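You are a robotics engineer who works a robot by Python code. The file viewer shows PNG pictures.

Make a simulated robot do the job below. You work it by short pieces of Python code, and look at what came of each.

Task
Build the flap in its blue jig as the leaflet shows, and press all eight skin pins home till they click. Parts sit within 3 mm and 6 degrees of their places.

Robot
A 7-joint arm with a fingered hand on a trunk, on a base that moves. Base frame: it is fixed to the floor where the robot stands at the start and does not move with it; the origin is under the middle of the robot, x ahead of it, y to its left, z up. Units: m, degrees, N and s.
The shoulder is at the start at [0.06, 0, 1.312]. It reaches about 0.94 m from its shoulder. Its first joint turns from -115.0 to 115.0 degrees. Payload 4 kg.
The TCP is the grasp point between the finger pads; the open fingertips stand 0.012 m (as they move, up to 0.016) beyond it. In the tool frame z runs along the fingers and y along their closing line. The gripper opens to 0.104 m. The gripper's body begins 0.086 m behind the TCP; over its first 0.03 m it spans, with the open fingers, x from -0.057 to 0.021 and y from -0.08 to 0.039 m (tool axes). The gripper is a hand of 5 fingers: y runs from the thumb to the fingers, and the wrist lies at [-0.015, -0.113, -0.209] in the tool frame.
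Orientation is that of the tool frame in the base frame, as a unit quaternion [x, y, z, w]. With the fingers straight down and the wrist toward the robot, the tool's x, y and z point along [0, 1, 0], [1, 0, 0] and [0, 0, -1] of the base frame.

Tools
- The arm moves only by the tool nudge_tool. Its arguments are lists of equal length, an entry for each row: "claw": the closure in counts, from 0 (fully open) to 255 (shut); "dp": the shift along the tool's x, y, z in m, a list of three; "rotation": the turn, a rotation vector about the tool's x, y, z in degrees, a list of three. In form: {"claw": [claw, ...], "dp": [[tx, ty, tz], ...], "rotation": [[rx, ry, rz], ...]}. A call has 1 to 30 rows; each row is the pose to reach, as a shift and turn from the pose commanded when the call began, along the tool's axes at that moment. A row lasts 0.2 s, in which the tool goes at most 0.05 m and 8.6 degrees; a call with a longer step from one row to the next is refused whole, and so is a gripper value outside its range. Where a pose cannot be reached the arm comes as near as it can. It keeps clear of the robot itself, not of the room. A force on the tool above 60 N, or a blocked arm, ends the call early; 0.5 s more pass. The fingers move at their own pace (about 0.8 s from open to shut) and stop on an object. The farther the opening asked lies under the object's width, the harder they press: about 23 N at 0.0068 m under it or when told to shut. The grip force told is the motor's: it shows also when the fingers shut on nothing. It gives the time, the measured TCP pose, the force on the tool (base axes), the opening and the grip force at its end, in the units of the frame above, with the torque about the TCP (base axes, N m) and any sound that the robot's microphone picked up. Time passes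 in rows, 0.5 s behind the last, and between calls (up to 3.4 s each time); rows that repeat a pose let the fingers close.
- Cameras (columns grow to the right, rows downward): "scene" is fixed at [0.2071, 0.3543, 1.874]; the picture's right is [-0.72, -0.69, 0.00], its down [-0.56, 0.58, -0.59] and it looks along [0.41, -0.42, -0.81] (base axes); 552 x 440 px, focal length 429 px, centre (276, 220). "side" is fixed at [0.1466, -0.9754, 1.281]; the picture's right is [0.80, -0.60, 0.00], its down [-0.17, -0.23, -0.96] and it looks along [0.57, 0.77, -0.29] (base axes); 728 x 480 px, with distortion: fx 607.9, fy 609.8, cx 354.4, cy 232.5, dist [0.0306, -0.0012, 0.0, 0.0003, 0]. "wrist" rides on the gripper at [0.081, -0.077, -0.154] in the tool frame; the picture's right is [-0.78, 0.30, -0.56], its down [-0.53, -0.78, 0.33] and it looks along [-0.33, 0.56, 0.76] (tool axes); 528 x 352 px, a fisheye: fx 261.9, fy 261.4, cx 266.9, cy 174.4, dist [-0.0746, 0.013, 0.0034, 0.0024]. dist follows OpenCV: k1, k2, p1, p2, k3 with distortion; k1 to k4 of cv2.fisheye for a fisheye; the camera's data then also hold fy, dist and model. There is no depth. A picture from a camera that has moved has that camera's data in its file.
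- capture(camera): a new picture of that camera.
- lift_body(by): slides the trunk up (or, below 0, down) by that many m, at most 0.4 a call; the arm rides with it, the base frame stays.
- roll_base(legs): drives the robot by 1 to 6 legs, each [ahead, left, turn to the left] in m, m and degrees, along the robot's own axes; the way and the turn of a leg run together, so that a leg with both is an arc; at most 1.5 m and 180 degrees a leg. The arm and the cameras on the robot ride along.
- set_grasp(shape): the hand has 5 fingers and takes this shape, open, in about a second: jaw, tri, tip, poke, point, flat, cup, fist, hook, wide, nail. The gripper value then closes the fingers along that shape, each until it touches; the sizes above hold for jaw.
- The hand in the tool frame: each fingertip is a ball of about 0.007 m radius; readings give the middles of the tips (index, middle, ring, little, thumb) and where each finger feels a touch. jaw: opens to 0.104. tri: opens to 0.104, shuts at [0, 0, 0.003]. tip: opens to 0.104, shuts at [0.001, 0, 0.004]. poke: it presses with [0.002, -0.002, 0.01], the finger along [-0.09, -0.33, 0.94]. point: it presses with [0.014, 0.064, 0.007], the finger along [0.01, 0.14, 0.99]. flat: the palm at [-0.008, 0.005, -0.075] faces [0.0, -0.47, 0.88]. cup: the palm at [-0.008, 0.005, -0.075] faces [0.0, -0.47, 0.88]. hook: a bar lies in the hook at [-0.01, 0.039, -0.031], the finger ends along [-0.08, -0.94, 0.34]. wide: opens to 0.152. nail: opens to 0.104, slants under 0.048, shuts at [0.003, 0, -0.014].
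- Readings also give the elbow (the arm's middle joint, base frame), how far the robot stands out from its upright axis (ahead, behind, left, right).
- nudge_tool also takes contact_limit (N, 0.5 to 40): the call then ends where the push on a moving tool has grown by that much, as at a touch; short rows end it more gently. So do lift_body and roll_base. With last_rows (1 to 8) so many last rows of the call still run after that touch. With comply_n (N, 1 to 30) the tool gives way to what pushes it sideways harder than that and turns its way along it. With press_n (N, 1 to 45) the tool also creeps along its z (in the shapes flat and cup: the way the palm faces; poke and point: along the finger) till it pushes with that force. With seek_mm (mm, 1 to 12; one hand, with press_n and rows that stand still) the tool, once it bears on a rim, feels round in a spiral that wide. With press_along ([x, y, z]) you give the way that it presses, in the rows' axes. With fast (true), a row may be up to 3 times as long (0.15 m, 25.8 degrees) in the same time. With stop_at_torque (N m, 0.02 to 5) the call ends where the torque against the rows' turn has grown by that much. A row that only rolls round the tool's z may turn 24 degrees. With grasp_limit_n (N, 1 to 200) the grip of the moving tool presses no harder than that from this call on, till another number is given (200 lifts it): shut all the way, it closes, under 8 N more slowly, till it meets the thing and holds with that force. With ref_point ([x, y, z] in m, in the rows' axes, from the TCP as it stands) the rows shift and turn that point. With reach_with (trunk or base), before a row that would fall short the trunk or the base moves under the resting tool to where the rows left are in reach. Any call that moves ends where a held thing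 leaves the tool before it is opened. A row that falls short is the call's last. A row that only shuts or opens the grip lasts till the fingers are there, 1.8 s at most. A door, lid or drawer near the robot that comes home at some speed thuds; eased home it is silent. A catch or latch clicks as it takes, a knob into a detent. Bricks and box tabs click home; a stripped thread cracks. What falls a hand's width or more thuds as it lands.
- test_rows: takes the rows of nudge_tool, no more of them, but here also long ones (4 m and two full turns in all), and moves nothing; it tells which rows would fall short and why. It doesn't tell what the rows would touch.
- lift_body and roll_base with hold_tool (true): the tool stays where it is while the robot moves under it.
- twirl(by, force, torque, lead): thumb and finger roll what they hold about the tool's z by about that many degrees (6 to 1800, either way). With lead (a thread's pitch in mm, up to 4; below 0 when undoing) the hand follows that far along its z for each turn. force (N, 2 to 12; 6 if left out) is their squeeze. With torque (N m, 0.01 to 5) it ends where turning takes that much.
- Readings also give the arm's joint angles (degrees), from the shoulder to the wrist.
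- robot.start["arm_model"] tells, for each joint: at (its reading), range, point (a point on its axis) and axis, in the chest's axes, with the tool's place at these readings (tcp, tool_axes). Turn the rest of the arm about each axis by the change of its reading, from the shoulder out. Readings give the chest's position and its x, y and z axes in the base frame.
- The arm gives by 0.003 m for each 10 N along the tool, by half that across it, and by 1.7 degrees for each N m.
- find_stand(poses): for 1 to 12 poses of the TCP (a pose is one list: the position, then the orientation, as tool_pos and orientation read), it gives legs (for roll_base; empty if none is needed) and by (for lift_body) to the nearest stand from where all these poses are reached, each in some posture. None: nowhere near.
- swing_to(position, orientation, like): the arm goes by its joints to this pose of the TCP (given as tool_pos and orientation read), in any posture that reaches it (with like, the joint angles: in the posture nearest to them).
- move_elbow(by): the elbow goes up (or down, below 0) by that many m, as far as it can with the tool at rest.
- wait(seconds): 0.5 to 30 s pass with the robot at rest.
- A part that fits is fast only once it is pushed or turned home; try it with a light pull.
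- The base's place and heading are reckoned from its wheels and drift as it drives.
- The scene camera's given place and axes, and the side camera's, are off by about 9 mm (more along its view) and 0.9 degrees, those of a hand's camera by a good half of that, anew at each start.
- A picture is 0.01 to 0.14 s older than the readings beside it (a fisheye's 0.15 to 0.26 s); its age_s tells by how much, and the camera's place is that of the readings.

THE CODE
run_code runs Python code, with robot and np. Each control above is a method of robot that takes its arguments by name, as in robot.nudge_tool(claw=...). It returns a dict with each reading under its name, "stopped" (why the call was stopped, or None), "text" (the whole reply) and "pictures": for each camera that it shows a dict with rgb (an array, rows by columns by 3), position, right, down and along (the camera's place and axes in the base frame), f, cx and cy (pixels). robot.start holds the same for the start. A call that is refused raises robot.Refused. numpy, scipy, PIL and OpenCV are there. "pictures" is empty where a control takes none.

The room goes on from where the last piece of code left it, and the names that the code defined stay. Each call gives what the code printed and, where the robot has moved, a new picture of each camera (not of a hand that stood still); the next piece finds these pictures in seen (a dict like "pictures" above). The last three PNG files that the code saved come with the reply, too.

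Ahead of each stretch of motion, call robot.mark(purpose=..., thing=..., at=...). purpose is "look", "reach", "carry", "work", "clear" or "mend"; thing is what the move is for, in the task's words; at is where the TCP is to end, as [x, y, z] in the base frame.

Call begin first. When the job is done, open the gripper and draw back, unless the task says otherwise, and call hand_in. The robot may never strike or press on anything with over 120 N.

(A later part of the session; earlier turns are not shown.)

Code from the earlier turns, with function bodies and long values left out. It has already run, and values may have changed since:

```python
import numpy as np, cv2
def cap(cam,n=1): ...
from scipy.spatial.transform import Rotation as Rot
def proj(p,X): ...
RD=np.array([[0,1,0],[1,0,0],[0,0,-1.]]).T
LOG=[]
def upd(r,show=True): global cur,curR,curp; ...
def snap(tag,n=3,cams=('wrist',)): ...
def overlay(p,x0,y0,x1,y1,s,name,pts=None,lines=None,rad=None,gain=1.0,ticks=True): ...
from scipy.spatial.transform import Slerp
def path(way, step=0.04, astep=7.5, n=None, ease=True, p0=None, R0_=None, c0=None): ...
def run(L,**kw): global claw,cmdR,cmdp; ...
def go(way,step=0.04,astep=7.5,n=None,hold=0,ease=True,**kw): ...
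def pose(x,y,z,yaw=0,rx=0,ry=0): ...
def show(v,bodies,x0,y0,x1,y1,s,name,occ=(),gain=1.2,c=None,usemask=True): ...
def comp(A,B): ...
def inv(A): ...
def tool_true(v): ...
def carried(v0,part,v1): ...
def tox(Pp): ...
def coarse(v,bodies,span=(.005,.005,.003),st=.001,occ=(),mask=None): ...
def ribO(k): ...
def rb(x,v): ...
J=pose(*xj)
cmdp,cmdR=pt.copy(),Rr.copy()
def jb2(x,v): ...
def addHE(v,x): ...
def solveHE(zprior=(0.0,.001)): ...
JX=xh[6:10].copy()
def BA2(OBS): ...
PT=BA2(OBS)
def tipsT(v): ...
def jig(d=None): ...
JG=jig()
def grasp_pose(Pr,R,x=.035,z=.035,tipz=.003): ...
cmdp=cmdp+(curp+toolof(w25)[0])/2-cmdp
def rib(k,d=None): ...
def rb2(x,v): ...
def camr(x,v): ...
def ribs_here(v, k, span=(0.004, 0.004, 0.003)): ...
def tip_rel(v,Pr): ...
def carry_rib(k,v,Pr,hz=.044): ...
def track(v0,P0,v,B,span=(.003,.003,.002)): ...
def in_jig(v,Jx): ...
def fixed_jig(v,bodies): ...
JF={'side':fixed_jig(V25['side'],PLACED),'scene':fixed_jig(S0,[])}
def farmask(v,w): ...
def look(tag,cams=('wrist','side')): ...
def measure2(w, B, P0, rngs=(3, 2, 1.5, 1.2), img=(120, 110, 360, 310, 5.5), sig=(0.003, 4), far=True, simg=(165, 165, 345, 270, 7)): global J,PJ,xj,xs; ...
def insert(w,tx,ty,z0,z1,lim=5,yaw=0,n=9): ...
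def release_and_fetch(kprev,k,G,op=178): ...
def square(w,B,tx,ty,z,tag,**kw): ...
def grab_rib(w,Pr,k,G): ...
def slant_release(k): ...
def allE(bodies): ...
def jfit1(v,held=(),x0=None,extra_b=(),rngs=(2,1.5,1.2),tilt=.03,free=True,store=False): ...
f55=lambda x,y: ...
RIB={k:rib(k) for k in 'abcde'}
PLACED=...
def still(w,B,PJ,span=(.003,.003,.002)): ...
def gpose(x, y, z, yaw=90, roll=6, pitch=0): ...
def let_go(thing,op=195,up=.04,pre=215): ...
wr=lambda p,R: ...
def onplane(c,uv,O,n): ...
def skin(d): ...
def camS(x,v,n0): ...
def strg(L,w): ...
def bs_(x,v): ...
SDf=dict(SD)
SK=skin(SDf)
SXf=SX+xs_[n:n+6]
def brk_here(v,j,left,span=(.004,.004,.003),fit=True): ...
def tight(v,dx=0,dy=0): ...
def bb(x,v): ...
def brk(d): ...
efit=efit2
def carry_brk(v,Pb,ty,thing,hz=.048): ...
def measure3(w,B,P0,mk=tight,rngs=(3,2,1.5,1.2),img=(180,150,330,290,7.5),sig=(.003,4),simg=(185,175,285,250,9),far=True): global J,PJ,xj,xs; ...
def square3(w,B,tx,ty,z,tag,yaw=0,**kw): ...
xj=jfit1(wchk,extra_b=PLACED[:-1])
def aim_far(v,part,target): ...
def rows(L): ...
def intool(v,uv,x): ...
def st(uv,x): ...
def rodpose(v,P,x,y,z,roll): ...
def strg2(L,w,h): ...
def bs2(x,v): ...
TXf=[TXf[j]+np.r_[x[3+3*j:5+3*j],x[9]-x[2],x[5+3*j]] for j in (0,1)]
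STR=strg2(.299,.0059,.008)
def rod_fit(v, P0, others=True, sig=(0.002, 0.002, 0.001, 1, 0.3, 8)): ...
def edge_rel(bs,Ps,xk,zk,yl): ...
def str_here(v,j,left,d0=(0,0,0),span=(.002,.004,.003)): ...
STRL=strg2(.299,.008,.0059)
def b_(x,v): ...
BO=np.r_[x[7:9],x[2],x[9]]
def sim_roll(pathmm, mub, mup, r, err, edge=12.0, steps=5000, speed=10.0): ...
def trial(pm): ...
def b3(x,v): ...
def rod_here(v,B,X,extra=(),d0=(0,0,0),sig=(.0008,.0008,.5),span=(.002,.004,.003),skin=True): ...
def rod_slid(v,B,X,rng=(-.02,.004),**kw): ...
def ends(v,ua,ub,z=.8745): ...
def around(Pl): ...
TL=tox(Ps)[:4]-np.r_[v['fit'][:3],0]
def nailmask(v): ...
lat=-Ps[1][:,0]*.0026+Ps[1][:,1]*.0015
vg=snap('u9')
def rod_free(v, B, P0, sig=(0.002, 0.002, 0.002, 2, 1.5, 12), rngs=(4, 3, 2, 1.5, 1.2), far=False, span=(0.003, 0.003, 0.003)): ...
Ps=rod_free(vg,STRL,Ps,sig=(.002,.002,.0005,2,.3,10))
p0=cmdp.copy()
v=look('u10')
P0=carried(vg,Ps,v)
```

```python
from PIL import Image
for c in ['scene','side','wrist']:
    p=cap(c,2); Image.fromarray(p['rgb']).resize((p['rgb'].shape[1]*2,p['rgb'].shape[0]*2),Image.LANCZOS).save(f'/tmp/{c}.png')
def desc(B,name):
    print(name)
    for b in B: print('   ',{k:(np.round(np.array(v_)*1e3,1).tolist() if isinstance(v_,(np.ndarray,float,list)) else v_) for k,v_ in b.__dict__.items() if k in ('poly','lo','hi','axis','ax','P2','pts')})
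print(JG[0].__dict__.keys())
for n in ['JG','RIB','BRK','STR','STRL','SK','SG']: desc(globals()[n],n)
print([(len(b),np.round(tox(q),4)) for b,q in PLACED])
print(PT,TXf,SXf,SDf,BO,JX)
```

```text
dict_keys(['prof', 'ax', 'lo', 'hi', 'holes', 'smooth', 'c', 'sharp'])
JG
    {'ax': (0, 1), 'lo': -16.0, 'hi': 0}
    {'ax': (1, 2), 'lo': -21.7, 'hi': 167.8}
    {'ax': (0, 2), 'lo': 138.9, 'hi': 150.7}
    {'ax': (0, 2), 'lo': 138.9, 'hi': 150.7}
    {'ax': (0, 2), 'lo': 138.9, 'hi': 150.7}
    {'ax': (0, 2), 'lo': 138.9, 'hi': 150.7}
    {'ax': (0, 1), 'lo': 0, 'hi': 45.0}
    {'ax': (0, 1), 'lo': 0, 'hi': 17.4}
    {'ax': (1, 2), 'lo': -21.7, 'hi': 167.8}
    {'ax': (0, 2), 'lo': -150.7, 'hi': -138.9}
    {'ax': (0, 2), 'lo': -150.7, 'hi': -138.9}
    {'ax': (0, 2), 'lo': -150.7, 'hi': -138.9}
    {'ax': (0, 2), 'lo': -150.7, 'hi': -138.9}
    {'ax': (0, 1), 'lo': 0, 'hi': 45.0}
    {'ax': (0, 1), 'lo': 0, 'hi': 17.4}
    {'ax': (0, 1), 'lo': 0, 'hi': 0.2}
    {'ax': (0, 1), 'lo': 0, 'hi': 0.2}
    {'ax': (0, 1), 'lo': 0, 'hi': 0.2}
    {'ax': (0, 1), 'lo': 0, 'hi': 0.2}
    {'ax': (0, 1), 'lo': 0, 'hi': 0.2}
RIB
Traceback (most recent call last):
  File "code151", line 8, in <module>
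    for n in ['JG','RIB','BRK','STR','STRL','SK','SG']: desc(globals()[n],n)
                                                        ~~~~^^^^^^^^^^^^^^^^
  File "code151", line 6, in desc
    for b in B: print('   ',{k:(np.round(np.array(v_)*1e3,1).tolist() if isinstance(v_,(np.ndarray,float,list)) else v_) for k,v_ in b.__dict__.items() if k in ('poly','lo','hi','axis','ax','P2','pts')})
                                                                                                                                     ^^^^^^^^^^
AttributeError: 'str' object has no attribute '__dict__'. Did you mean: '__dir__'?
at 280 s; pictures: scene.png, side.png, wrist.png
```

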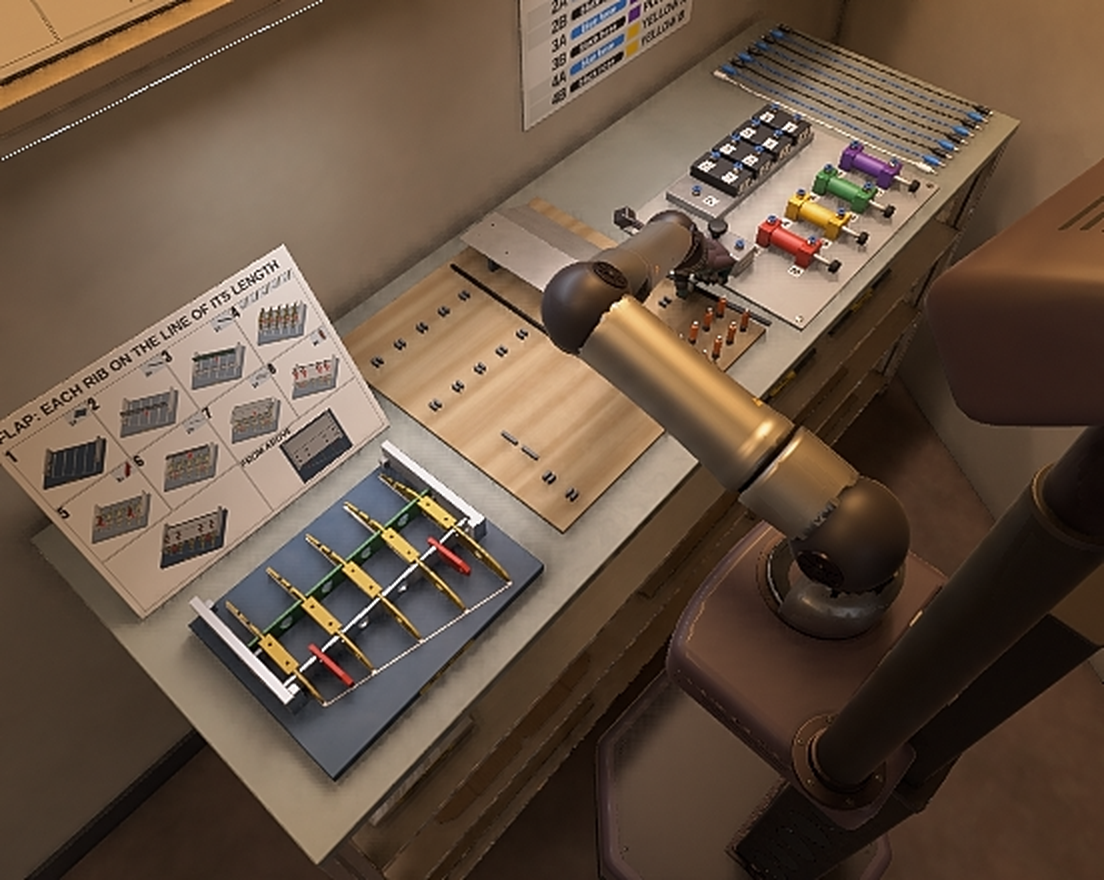

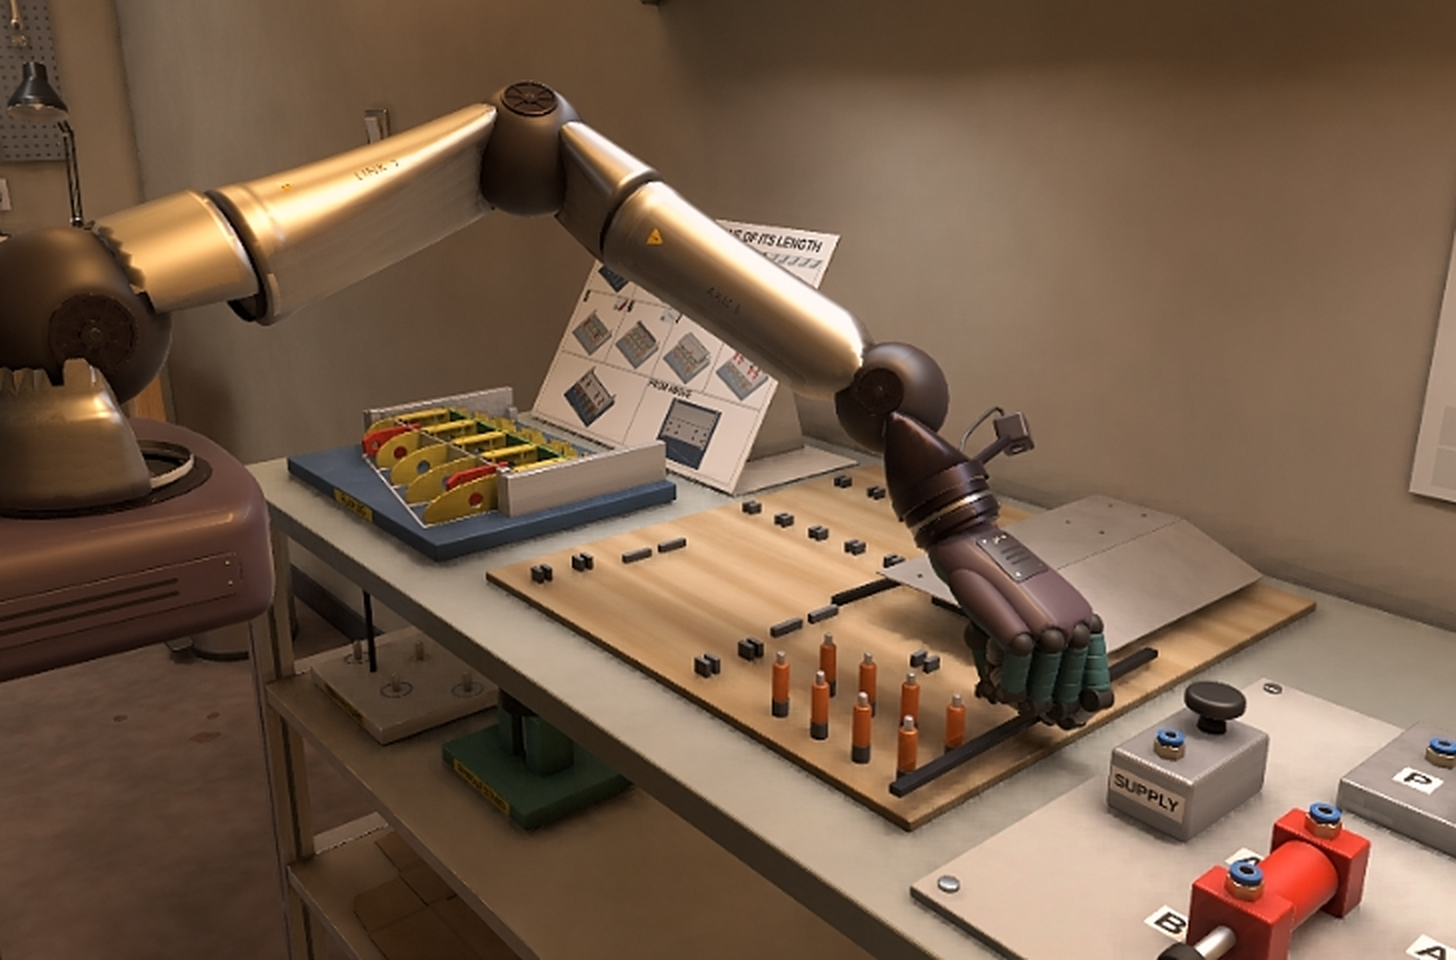

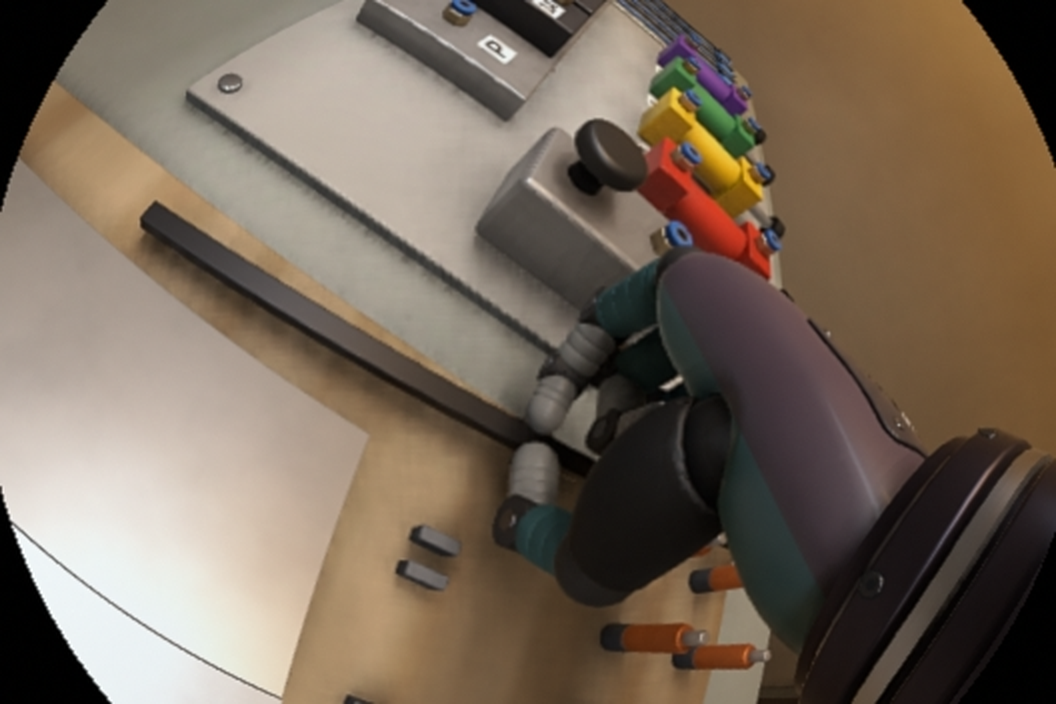

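```python
def desc(B,name):
    print(name)
    for b in B: print('   ',b.ax,np.round(b.lo*1e3,1),np.round(b.hi*1e3,1),np.round(np.array(b.prof)*1e3,1).tolist() if len(b.prof)<45 else np.round(np.array(b.prof)[::3]*1e3,1).tolist())
print(type(RIB),list(RIB) if isinstance(RIB,dict) else '')
for i,(b,q) in enumerate(PLACED):
    print(i,np.round(tox(q)*[1e3,1e3,1e3,1,1,1],1))
desc(PLACED[2][0],'rib'); desc(PLACED[-1][0],'brk'); desc(STR,'STR'); desc(STRL,'STRL'); desc(SK,'SK')
print({k:np.round(v_,4).tolist() for k,v_ in PT.items()},np.round(TXf,4),np.round(SXf,4),SDf,BO,JX)
```

```text
<class 'dict'> ['a', 'b', 'c', 'd', 'e']
0 [0.  0.  0.  0.  0.  0.8]
1 [70.   0.   0.   0.   0.   0.8]
2 [ 0. 65.  0.  0.  0.  0.]
3 [  0. -65.   0.   0.   0.   0.]
4 [  0. 130.   0.   0.   0.   0.]
5 [   0. -130.    0.    0.    0.    0.]
6 [0. 0. 0. 0. 0. 0.]
7 [ 0.  97.5  0.   0.   0.   0. ]
8 [  0.  -97.5   0.    0.    0.    0. ]
rib
    (0, 2) -1.5 1.5 [[-49.9, 2.0], [-41.9, 0.0], [-3.5, 0.0], [-2.0, 4.0], [-2.0, 18.0], [2.0, 18.0], [2.0, 4.0], [3.5, 0.0], [66.5, 0.0], [68.0, 4.0], [68.0, 18.0], [72.0, 18.0], [72.0, 4.0], [73.5, 0.0], [155.2, 0.0], [155.2, 6.4], [125.1, 18.1], [125.1, 8.8], [118.1, 8.8], [118.1, 20.8], [100.4, 27.6], [100.4, 16.9], [93.4, 16.9], [93.4, 30.3], [78.1, 36.3], [63.9, 36.3], [63.9, 33.3], [6.1, 33.3], [6.1, 36.3], [-0.0, 36.3], [-13.5, 35.8], [-23.9, 34.2], [-32.8, 31.7], [-40.2, 28.3], [-46.2, 24.1], [-50.5, 19.4], [-53.1, 14.3], [-53.9, 8.9]]
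    (0, 1) 33.3 36.3 [[6.1, -8.0], [63.9, -8.0], [63.9, 8.0], [6.1, 8.0]]
brk
    (0, 2) -3.0 3.0 [[-53.2, 12.8], [-30.6, 0.0], [-3.5, 0.0], [-2.0, 4.0], [-2.0, 18.1], [2.0, 18.1], [2.0, 4.0], [3.5, 0.0], [15.6, 0.0], [15.6, 34.2], [-40.4, 33.8], [-53.2, 27.1]]
STR
    (0, 1) 0.0 8.0 [[-2.9, -149.5], [2.9, -149.5], [2.9, 149.5], [-2.9, 149.5]]
STRL
    (0, 1) 0.0 5.9 [[-4.0, -149.5], [4.0, -149.5], [4.0, 149.5], [-4.0, 149.5]]
SK
    (0, 1) -1.0 0.0 [[-9.6, -149.3], [79.3, -149.3], [79.3, 149.3], [-9.6, 149.3]]
    (0, 2) -149.3 149.3 [[79.3, 0.0], [155.4, -28.8], [155.4, -29.8], [79.3, -1.0]]
{'BR': [1.1117, -0.5393, 0.8674], 'FL': [0.5935, -0.0634, 0.8662], 'FR': [0.6139, -0.5616, 0.8676], 'a_b': [0.9503, -0.0817, 0.9045], 'a_f': [0.917, -0.0857, 0.9061], 'b_b': [0.9528, -0.1314, 0.9056], 'b_f': [0.9197, -0.1331, 0.9049], 'c_b': [0.9545, -0.1793, 0.9046], 'c_f': [0.9198, -0.1811, 0.9061], 'd_b': [0.9547, -0.2268, 0.9059], 'd_f': [0.9212, -0.2294, 0.9064], 'e_b': [0.9589, -0.2753, 0.904], 'e_f': [0.9238, -0.2765, 0.9059], 'g1': [0.6646, -0.1278, 0.8866], 'g2': [0.6674, -0.1927, 0.8862], 'g3': [0.6699, -0.2571, 0.8861], 'g4': [0.6726, -0.322, 0.8865], 'gl': [0.621, -0.0772, 0.9037], 'gr': [0.6328, -0.3772, 0.9049], 'h1': [0.8152, -0.3751, 0.9109], 'h2': [0.8163, -0.4093, 0.9108], 'h3': [0.8796, -0.3731, 0.911], 'h4': [0.8817, -0.4061, 0.9108], 'h5': [1.0092, -0.3665, 0.9112], 'h6': [1.0104, -0.401, 0.9114], 'h7': [1.0733, -0.3644, 0.9122], 'h8': [1.0752, -0.3977, 0.9117], 'jFL': [0.5573, 0.3514, 0.881], 'jFR': [0.5732, -0.0056, 0.879], 'l1b': [0.8226, 0.3133, 0.8821], 'l1f': [0.6288, 0.3056, 0.8816], 'l2b': [0.825, 0.2487, 0.883], 'l2f': [0.6176, 0.2396, 0.8817], 'l3b': [0.8286, 0.1843, 0.8822], 'l3f': [0.6065, 0.1742, 0.8817], 'l4f': [0.5953, 0.1087, 0.8816], 'l5f': [0.5838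, 0.0436, 0.8818], 'leafTR': [1.0529, -0.0161, 1.1273], 'p1': [0.6349, -0.4191, 0.9137], 'p2': [0.6365, -0.4569, 0.9138], 'p3': [0.638, -0.4951, 0.9141], 'p4': [0.6399, -0.533, 0.9141], 'p5': [0.6796, -0.4175, 0.9135], 'p6': [0.6814, -0.4549, 0.9138], 'p7': [0.6826, -0.4929, 0.9138], 'p8': [0.6842, -0.5309, 0.914], 'screw': [0.9357, -0.6009, 0.8698], 'sfl': [1.0878, -0.3366, 0.9131], 'snl': [0.7948, -0.3481, 0.9098], 'wRb': [0.8482, 0.0234, 0.9231], 'wRf': [0.6596, 0.0145, 0.9233]} [[  0.9352  -0.3086   0.8699 -89.6338]
 [  0.8943  -0.531    0.8699 -90.9946]] [  0.9438  -0.3517   0.9115 -87.7224   0.       0.    ] {'x0': np.float64(-0.009604586949726927), 'xk': np.float64(0.07925400025405589), 'x1': np.float64(0.1553706886949416), 'z1': np.float64(-0.028818922296500033), 'hl': 0.1493, 't': 0.001, 'hr': np.float64(0.0025), 'p0': 0.018, 'p1': 0.052} [ 0.6126 -0.5639  0.8692  2.5652] [0.674  0.1771 0.8816 2.3879]
at 280 s; pictures: none, as the robot has not moved
```

```python
Pq=rod_free(v,STRL,carried(vg,Ps,v),far=True); print(np.round(tox(Pq),4)); tip_rel(v,Pq)
for l in LOG[-14:]:
    if l.get('shape')=='nail': print(l['opening'],l['fingertips'][0],l['fingertips'][4])
robot.mark(purpose='carry',thing='black stringer',at=[0.639,0.176,0.912])
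go([(cmdp+[0,-.002,.03],None)],step=.008,hold=3)
v2=look('u11'); v2['mask']=nailmask(v2)
P2=rod_free(v2,STRL,carried(v,Pq,v2),far=True,sig=(.002,.002,.002,2,4,12)); print(np.round(tox(P2),4)); tip_rel(v2,P2)
show(v2,[(STRL,P2)],50,70,330,290,4,'a.png'); show(v2['far'][0],[(STRL,P2)],420,280,620,420,6,'b.png')
```

```text
n, mad: [(234, 0.2), (149, 0.39)]
x -0.0008(0.0002), y -0.0001(0.0001), z -0.0011(0.0001), yaw 1.6212(0.0430), pitch -0.6841(0.0608), roll 0.0573(0.7133)
[  0.7552  -0.5431   0.8778 -83.6837  -0.3557  -3.3511]
tips in part frame mm [[9.1, -0.6, 8.5], [-1.6, -12.3, 52.0], [-11.3, -2.0, 10.1]]
0.0887 [0.0023, 0.0577, 0.0028] [-0.0002, -0.0575, 0.0003]
0.0165 [0.0036, 0.0153, -0.0134] [0.0028, -0.0156, -0.0148]
0.0165 [0.0036, 0.0153, -0.0134] [0.002, -0.016, -0.0147]
0.0168 [0.0036, 0.0153, -0.0134] [0.0023, -0.0169, -0.0155]
0.0049 [0.0038, 0.0084, -0.0147] [0.0028, -0.0117, -0.0161]
0.0045 [0.0043, 0.0074, -0.0133] [0.0019, -0.013, -0.0147]
t 282.0 pos [ 0.7498 -0.5465  0.9037] pos-cmd mm [-0.7 -2.3 -2.1] rot-cmd [ 0.13  0.21 -0.21] F [-0.6, 0.2, -0.8] T [-0.01, 0.04, 0.0] open 0.0045 grip 5.2 q [-3.8, 71.7, -61.8, 82.7, 43.4, 29.4, 33.7] stopped None
   > mean force: [-0.11, -0.02, -0.29]
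   > touch: [[0.0018, 0.0022, -0.0098], -, -, -, [0.0019, -0.0071, -0.0128]]
   > joints allow a turn about the tool's z of: [90.0, -180.0]
n, mad: [(233, 0.14), (180, 0.15)]
x -0.0001(0.0002), y 0.0013(0.0001), z 0.0025(0.0001), yaw -0.3932(0.0362), pitch -1.2211(0.0444), roll 0.7364(0.6749)
[  0.7537  -0.5437   0.9103 -84.1558  -1.6689  -2.6298]
tips in part frame mm [[10.2, -0.6, 6.1], [-0.9, -13.3, 49.2], [-10.3, -2.1, 7.4]]
at 282 s; pictures: scene, wrist, side, a.png, b.png
```

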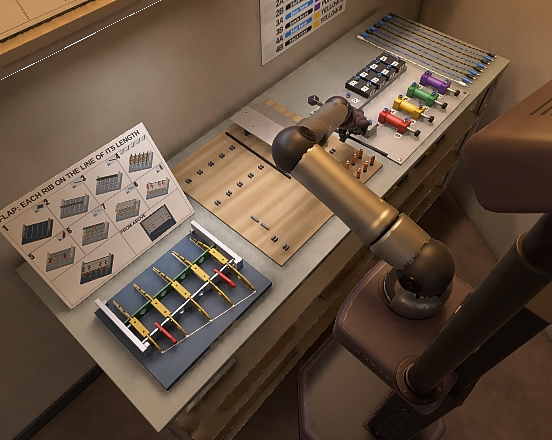

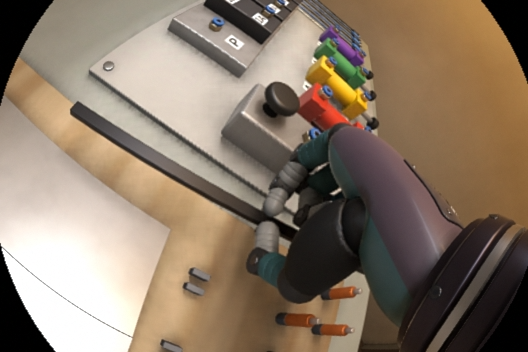

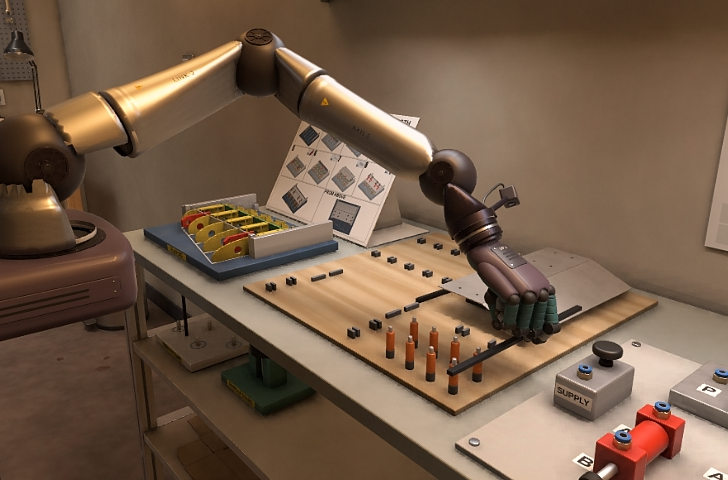

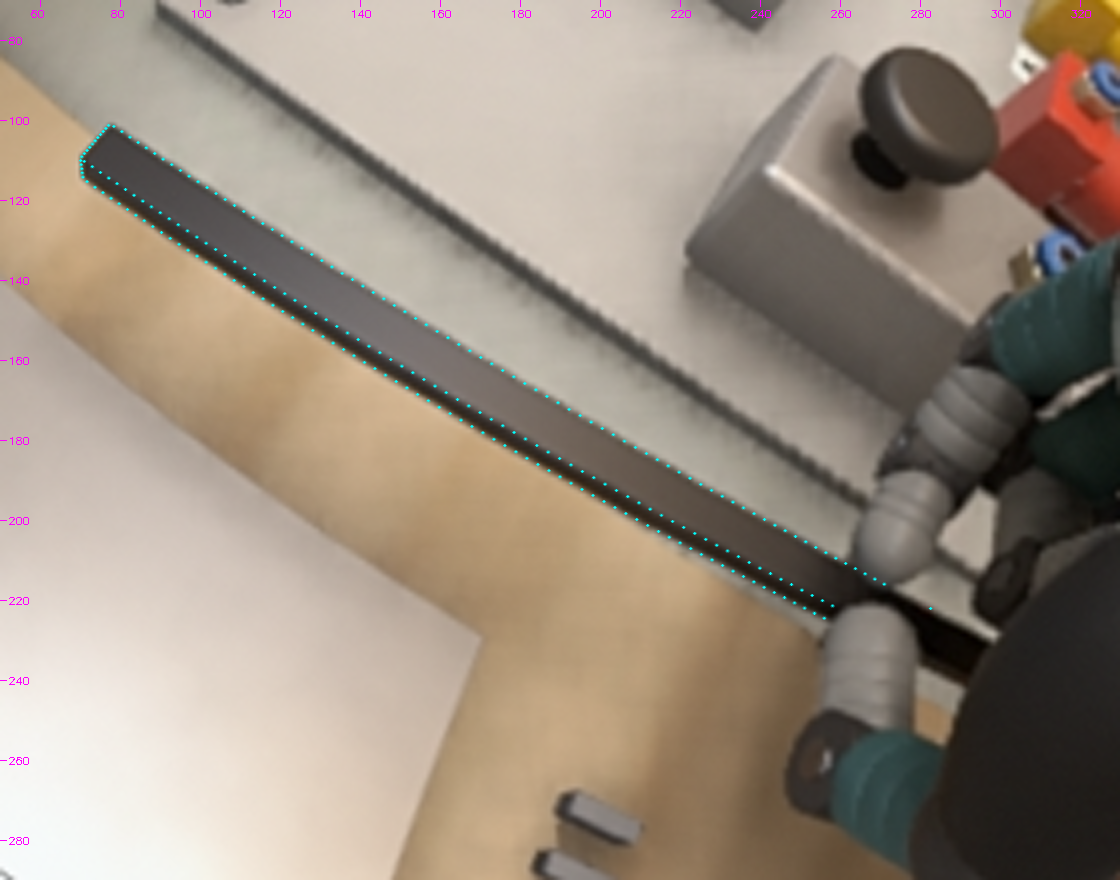

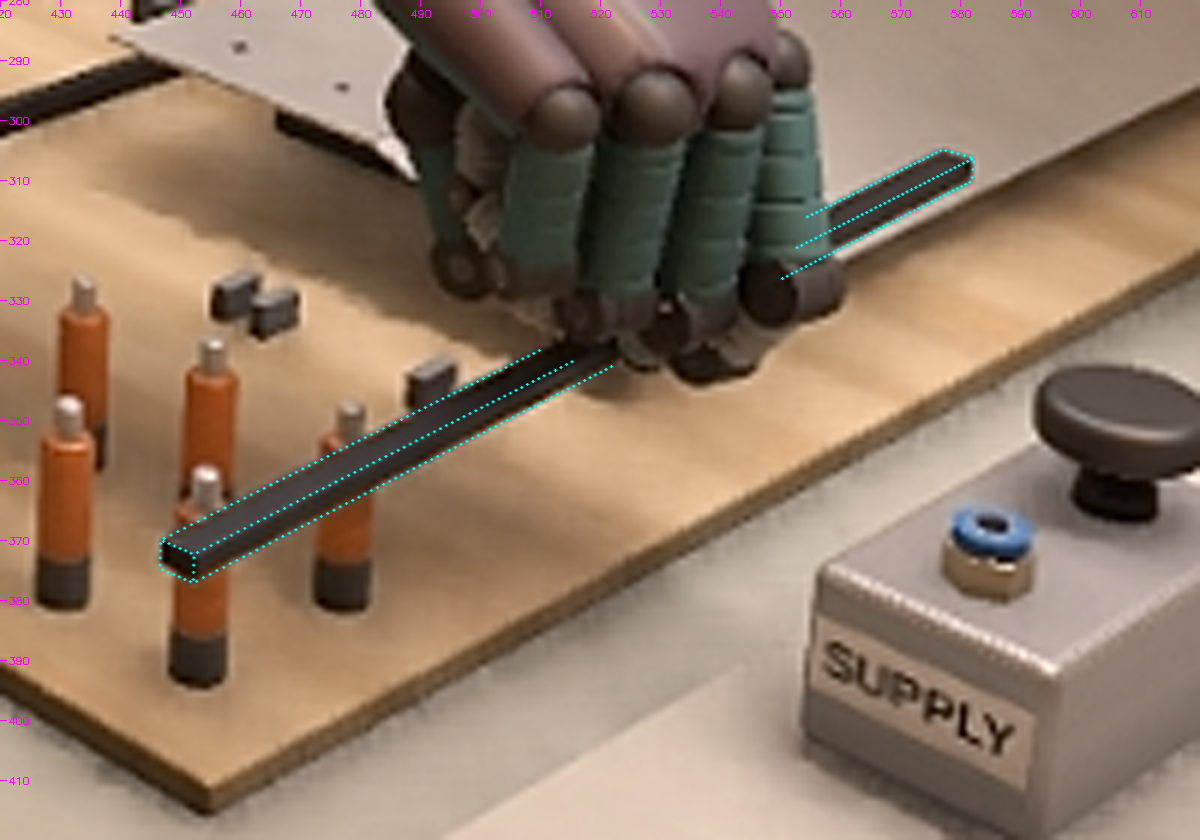

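```python
Jw=pose(*JX)
# rod pose relative to the tool
Rin=comp(inv(tool_true(v2)),P2); print(np.round(Rin[0]*1e3,1))
p,R=aim_far(v2,P2,comp(Jw,pose(-.036,0,.054,0,0,-7.5)))
print(p,np.round(Rot.from_matrix(R@RD.T).as_euler('ZYX',degrees=True),1))
sl=Slerp([0,1],Rot.from_matrix([cmdR,R]))
way=[(np.array([.748,-.535,.94]),cmdR),(np.array([.725,-.43,.965]),sl(.12).as_matrix()),(np.array([.68,-.15,.97]),sl(.6).as_matrix()),(np.array([.642,.11,.955]),sl(.97).as_matrix()),(p,R)]
L=path(way,step=.03,astep=4.5); print(len(L))
# rod ends along the path
for pp,RR,c in L[::3]:
    Q=comp((pp,RR),Rin); E=Q[0]+np.array([[0,.15,0],[0,-.15,0]])@Q[1].T; print(np.round(E,3).tolist())
K=[L[int(i)] for i in np.linspace(0,len(L)-1,12).round()]
print(robot.test_rows(**rows(K))['text'])
```

```text
[ 4.3 -2.9 -7.2]
[0.642  0.1722 0.9291] [ 0.  -7.8  1.9]
28
[[0.903, -0.523, 0.922], [0.605, -0.554, 0.93]]
[[0.888, -0.456, 0.962], [0.594, -0.515, 0.968]]
[[0.862, -0.34, 0.971], [0.582, -0.448, 0.975]]
[[0.831, -0.225, 0.975], [0.582, -0.392, 0.976]]
[[0.796, -0.114, 0.977], [0.589, -0.331, 0.976]]
[[0.755, -0.008, 0.978], [0.601, -0.265, 0.976]]
[[0.714, 0.09, 0.976], [0.608, -0.191, 0.974]]
[[0.672, 0.183, 0.971], [0.619, -0.113, 0.969]]
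[[0.638, 0.268, 0.962], [0.639, -0.032, 0.961]]
[[0.631, 0.326, 0.936], [0.645, 0.026, 0.936]]
every row is in reach
fingertips at the last pose, as now bent (base frame): [[0.65, 0.175, 0.94], [0.634, 0.161, 0.981], [0.63, 0.144, 0.987], [0.63, 0.132, 0.992], [0.63, 0.173, 0.938]]
at 282 s; pictures: scene, wrist, side
```

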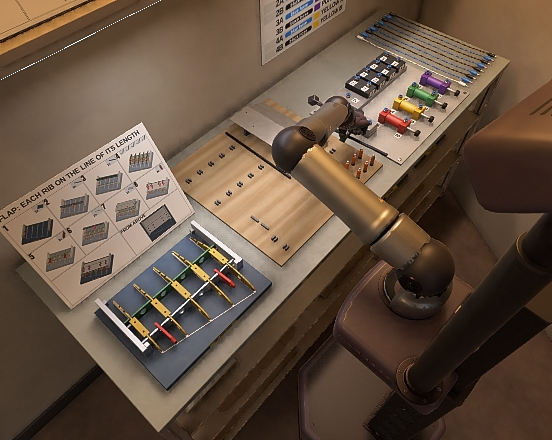

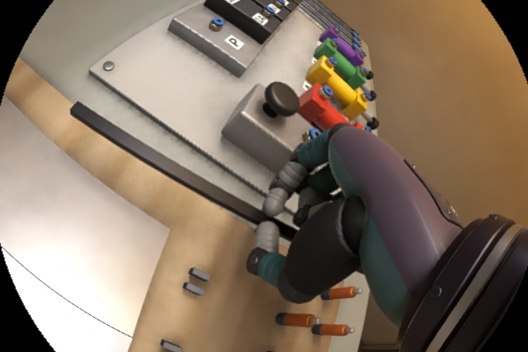

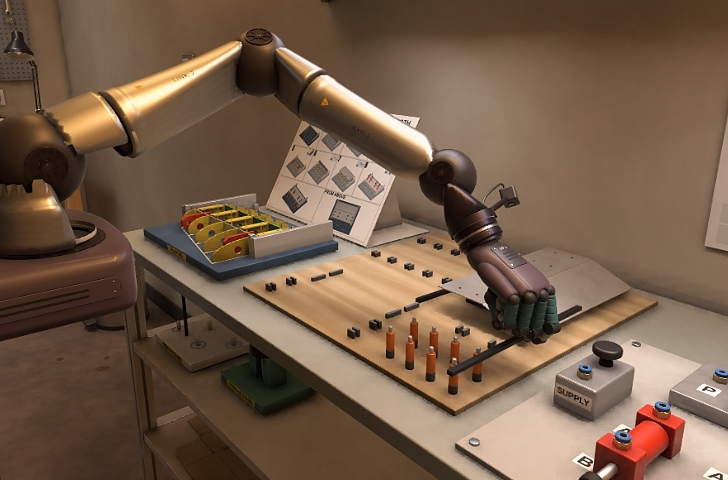

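```python
run(L+[L[-1]]*2)
w=look('v1')
x=measure3(w,STRL,carried(v2,P2,w),mk=nailmask,img=(40,40,400,330,3.2),simg=(130,170,360,290,5))
```

```text
t 289.1 pos [0.6445 0.1706 0.9262] pos-cmd mm [ 2.5 -1.6 -2.9] rot-cmd [-0.16 -0.23 -0.11] F [0.0, 1.1, -0.9] T [0.03, 0.0, 0.03] open 0.0031 grip 5.4 q [-98.1, 52.8, -56.2, 116.6, 43.3, 3.4, 23.1] stopped None
   > mean force: [-0.12, -1.04, -0.08]
   > touch: [[-0.0005, 0.0018, -0.0071], -, -, -, [-0.0013, -0.0076, -0.0074]]
   > joints allow a turn about the tool's z of: [0.0, -70.0]
n, mad: [(2498, 0.3)]
jx 0.6760(0.0001), jy 0.1769(0.0000), jz 0.8814(0.0001), jyaw 2.3874(0.0163), rx 0.0125(0.0221), ry -0.0333(0.0225)
   parts [[0.1, 0.3, -0.2, 0.0], [0.3, -0.3, 1.3, 0.1], [-0.2, 0.8, 0.4, -0.0], [0.0, 0.1, -0.3, -0.0], [-0.0, -0.5, -0.4, -0.0], [-0.2, 0.0, -0.3, -0.0], [0.0, 0.4, -0.2, -0.0], [0.0, -0.1, -0.6, 0.0], [-0.0, 0.0, -0.0, -0.0]]
n, mad: [(99, 0.55), (59, 0.39)]
x -0.0330(0.0005), y 0.0011(0.0008), z 0.0514(0.0006), yaw 0.3240(0.1746), rx -0.0556(0.2497), ry -7.5203(1.7015)
JIG mm [-33.01   1.13  51.42] yaw rx ry [ 0.32 -0.06 -7.52]
tips in part frame mm [[7.3, -2.9, 7.0], [-3.7, -15.3, 50.1], [-12.2, -4.4, 9.1]]
at 289 s; pictures: scene, wrist, side, a.png, b.png
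```

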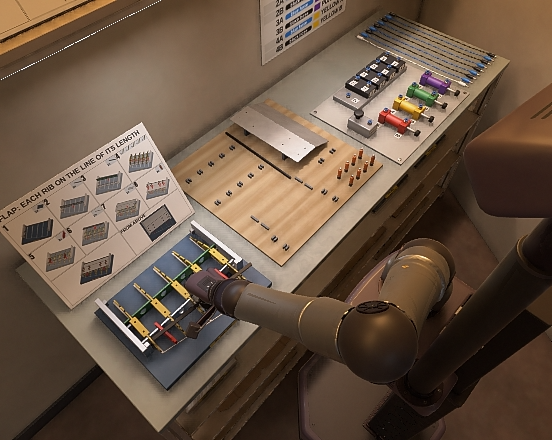

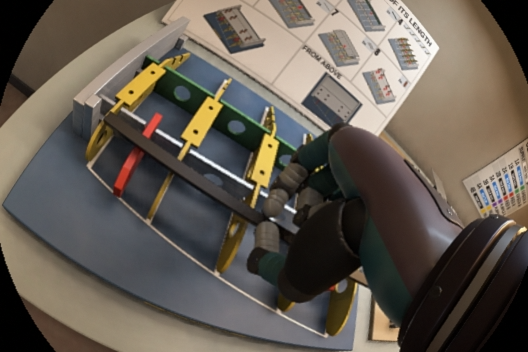

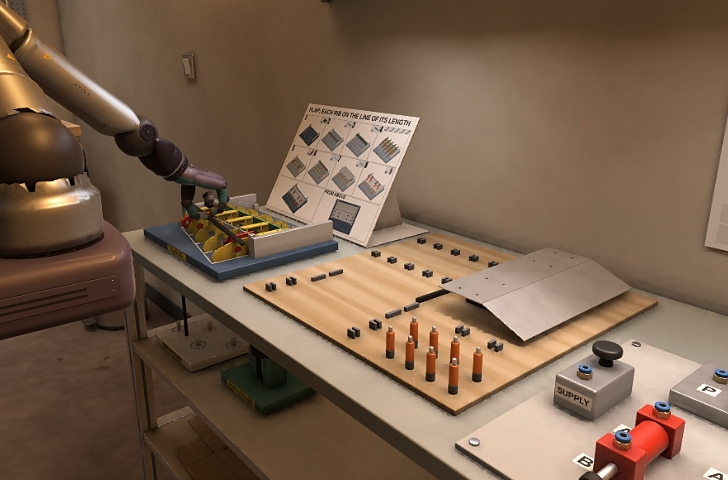

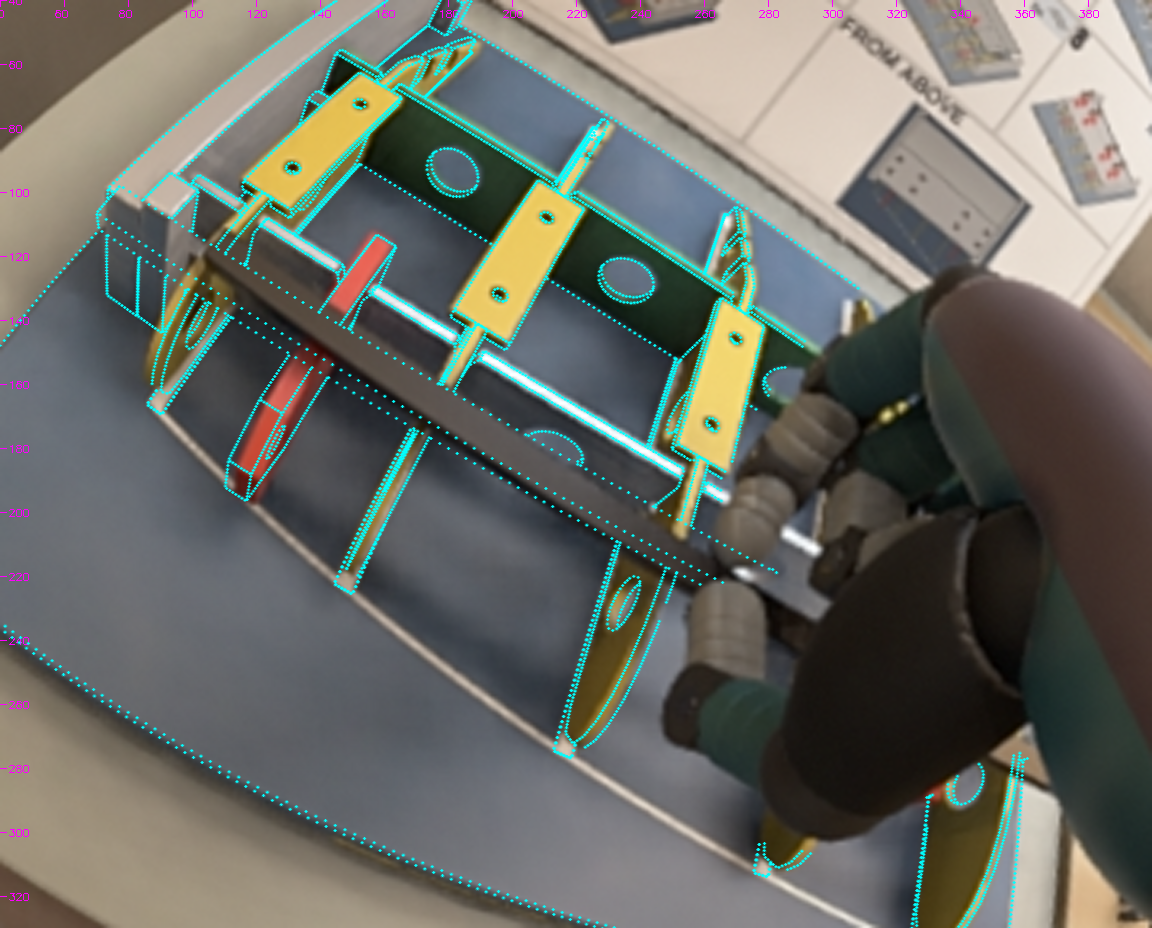

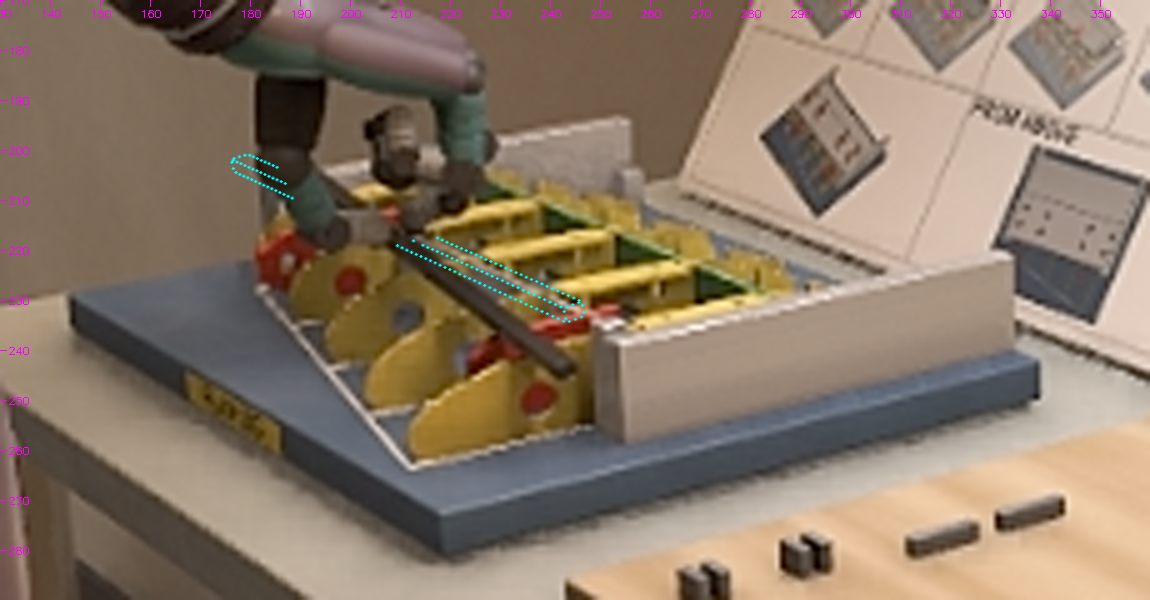

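```python
best=None
P0=comp(J,pose(-.037,0.0,.051,0,6.5,-7.5))
x=measure3(w,STRL,P0,mk=nailmask,img=(80,90,330,260,4.5),simg=(165,185,265,260,10),sig=(.003,6))
print(cur['text'])
```

```text
n, mad: [(2524, 0.31)]
jx 0.6759(0.0001), jy 0.1769(0.0000), jz 0.8814(0.0001), jyaw 2.3885(0.0164), rx 0.0107(0.0223), ry -0.0391(0.0227)
   parts [[0.1, 0.3, -0.1, 0.0], [0.3, -0.3, 1.3, 0.1], [-0.1, 0.8, 0.5, -0.0], [0.0, 0.1, -0.3, -0.0], [0.0, -0.5, -0.1, -0.0], [-0.2, 0.0, -0.3, -0.0], [0.0, 0.3, -0.2, -0.0], [0.0, -0.0, -0.7, 0.0], [-0.0, 0.0, -0.1, -0.0]]
n, mad: [(244, 0.17), (55, 0.47)]
x -0.0308(0.0005), y 0.0085(0.0008), z 0.0430(0.0007), yaw -4.4714(0.1298), rx 0.3334(0.2846), ry -12.3243(0.8333)
JIG mm [-30.78   8.51  42.96] yaw rx ry [ -4.47   0.33 -12.32]
tips in part frame mm [[8.3, -9.8, 15.0], [2.1, -23.3, 58.7], [-10.8, -13.0, 18.7]]
clock: 289.1
tool_pos: [0.6445, 0.1706, 0.9262]
orientation: [0.705, 0.706, 0.06, 0.039]
force: [0.0, 1.1, -0.9]
mean force: [-0.12, -1.04, -0.08]
torque: [0.03, 0.0, 0.03]
opening: 0.0031
grip_force: 5.4
shape: nail
fingertips: [[0.0041, 0.0071, -0.0132], [-0.0078, -0.0031, -0.0567], [-0.0253, -0.0052, -0.0643], [-0.037, -0.0064, -0.0695], [0.0017, -0.0123, -0.0155]]
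touch: [[-0.0005, 0.0018, -0.0071], -, -, -, [-0.0013, -0.0076, -0.0074]]
joint angles: [-98.1, 52.8, -56.2, 116.6, 43.3, 3.4, 23.1]
elbow: [0.2423, 0.1303, 1.3526]
joints allow a turn about the tool's z of: [0.0, -70.0]
trunk travel left (down, up): [-0.72, 0.27]
robot x, y, heading: [0.2195, -0.1449, 0.1]
stands out: [0.47, 0.276, 0.357, 0.276]
chest position: [0.2215, -0.1437, 1.1402]
chest axes: [[1.0, -0.0013, -0.0005], [0.0012, 1.0, -0.0021], [0.0005, 0.0021, 1.0]]
at 289 s; pictures: a.png, b.png
```

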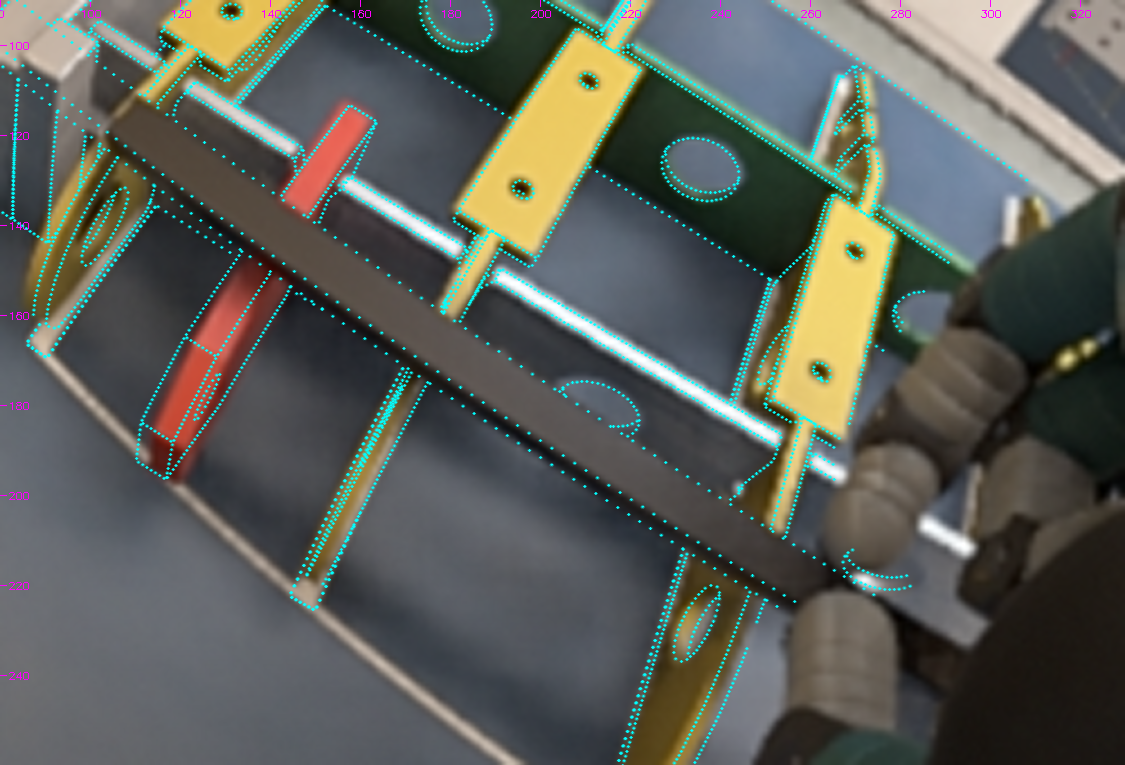

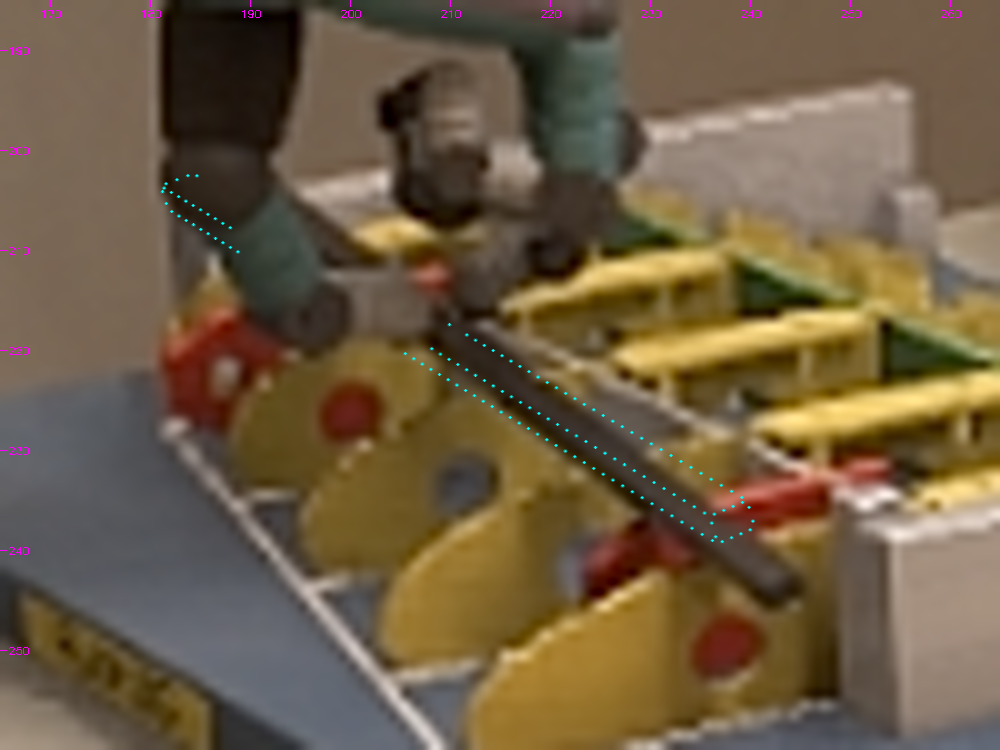

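```python
from scipy.optimize import least_squares
cw=in_jig(w,xj); cs_=in_jig(w['far'][0],JF['side'])
def f(x):
    Q=pose(*x[:5],-7.5); A=Q[0]+Q[1]@[0,.1495,.006]; B=Q[0]+Q[1]@[0,-.1495,.003]; 
    return np.r_[proj(cw,A)[0]-[107.5,114.5],proj(cs_,B)[0]-[243,243.5],(x[0]+.036)*300,(x[2]-.049)*300,(x[3])*.3]
r=least_squares(f,[-.036,-.01,.048,0,5]); print(r.x,r.fun)
x=measure3(w,STRL,comp(J,pose(*r.x,-7.5)),mk=nailmask,img=(80,90,330,260,4.5),simg=(165,185,265,260,10),sig=(.002,3),rngs=(2,1.5,1.2))
```

```text
[-0.0396 -0.0256  0.0466 -4.5069  2.525 ] [-0.01   -0.101   0.4376 -0.2446 -1.0843 -0.7077 -1.3521]
n, mad: [(2578, 0.3)]
jx 0.6759(0.0001), jy 0.1769(0.0000), jz 0.8815(0.0001), jyaw 2.3886(0.0162), rx 0.0103(0.0220), ry -0.0380(0.0221)
   parts [[0.1, 0.3, -0.1, 0.0], [0.3, -0.3, 1.3, 0.1], [-0.1, 0.8, 0.5, -0.0], [0.0, 0.1, -0.4, -0.0], [0.0, -0.5, -0.1, -0.0], [-0.2, 0.0, -0.3, -0.0], [0.0, 0.3, -0.3, -0.0], [0.0, -0.0, -0.7, 0.0], [-0.0, 0.0, -0.1, -0.0]]
n, mad: [(222, 0.15), (51, 0.58)]
x -0.0359(0.0005), y -0.0204(0.0006), z 0.0472(0.0007), yaw -5.4242(0.1220), rx -1.9238(0.2607), ry -12.3918(0.8116)
JIG mm [-35.88 -20.38  47.18] yaw rx ry [ -5.42  -1.92 -12.39]
tips in part frame mm [[9.9, 19.1, 10.9], [3.9, 3.6, 54.0], [-9.1, 15.5, 14.5]]
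at 289 s; pictures: a.png, b.png
```

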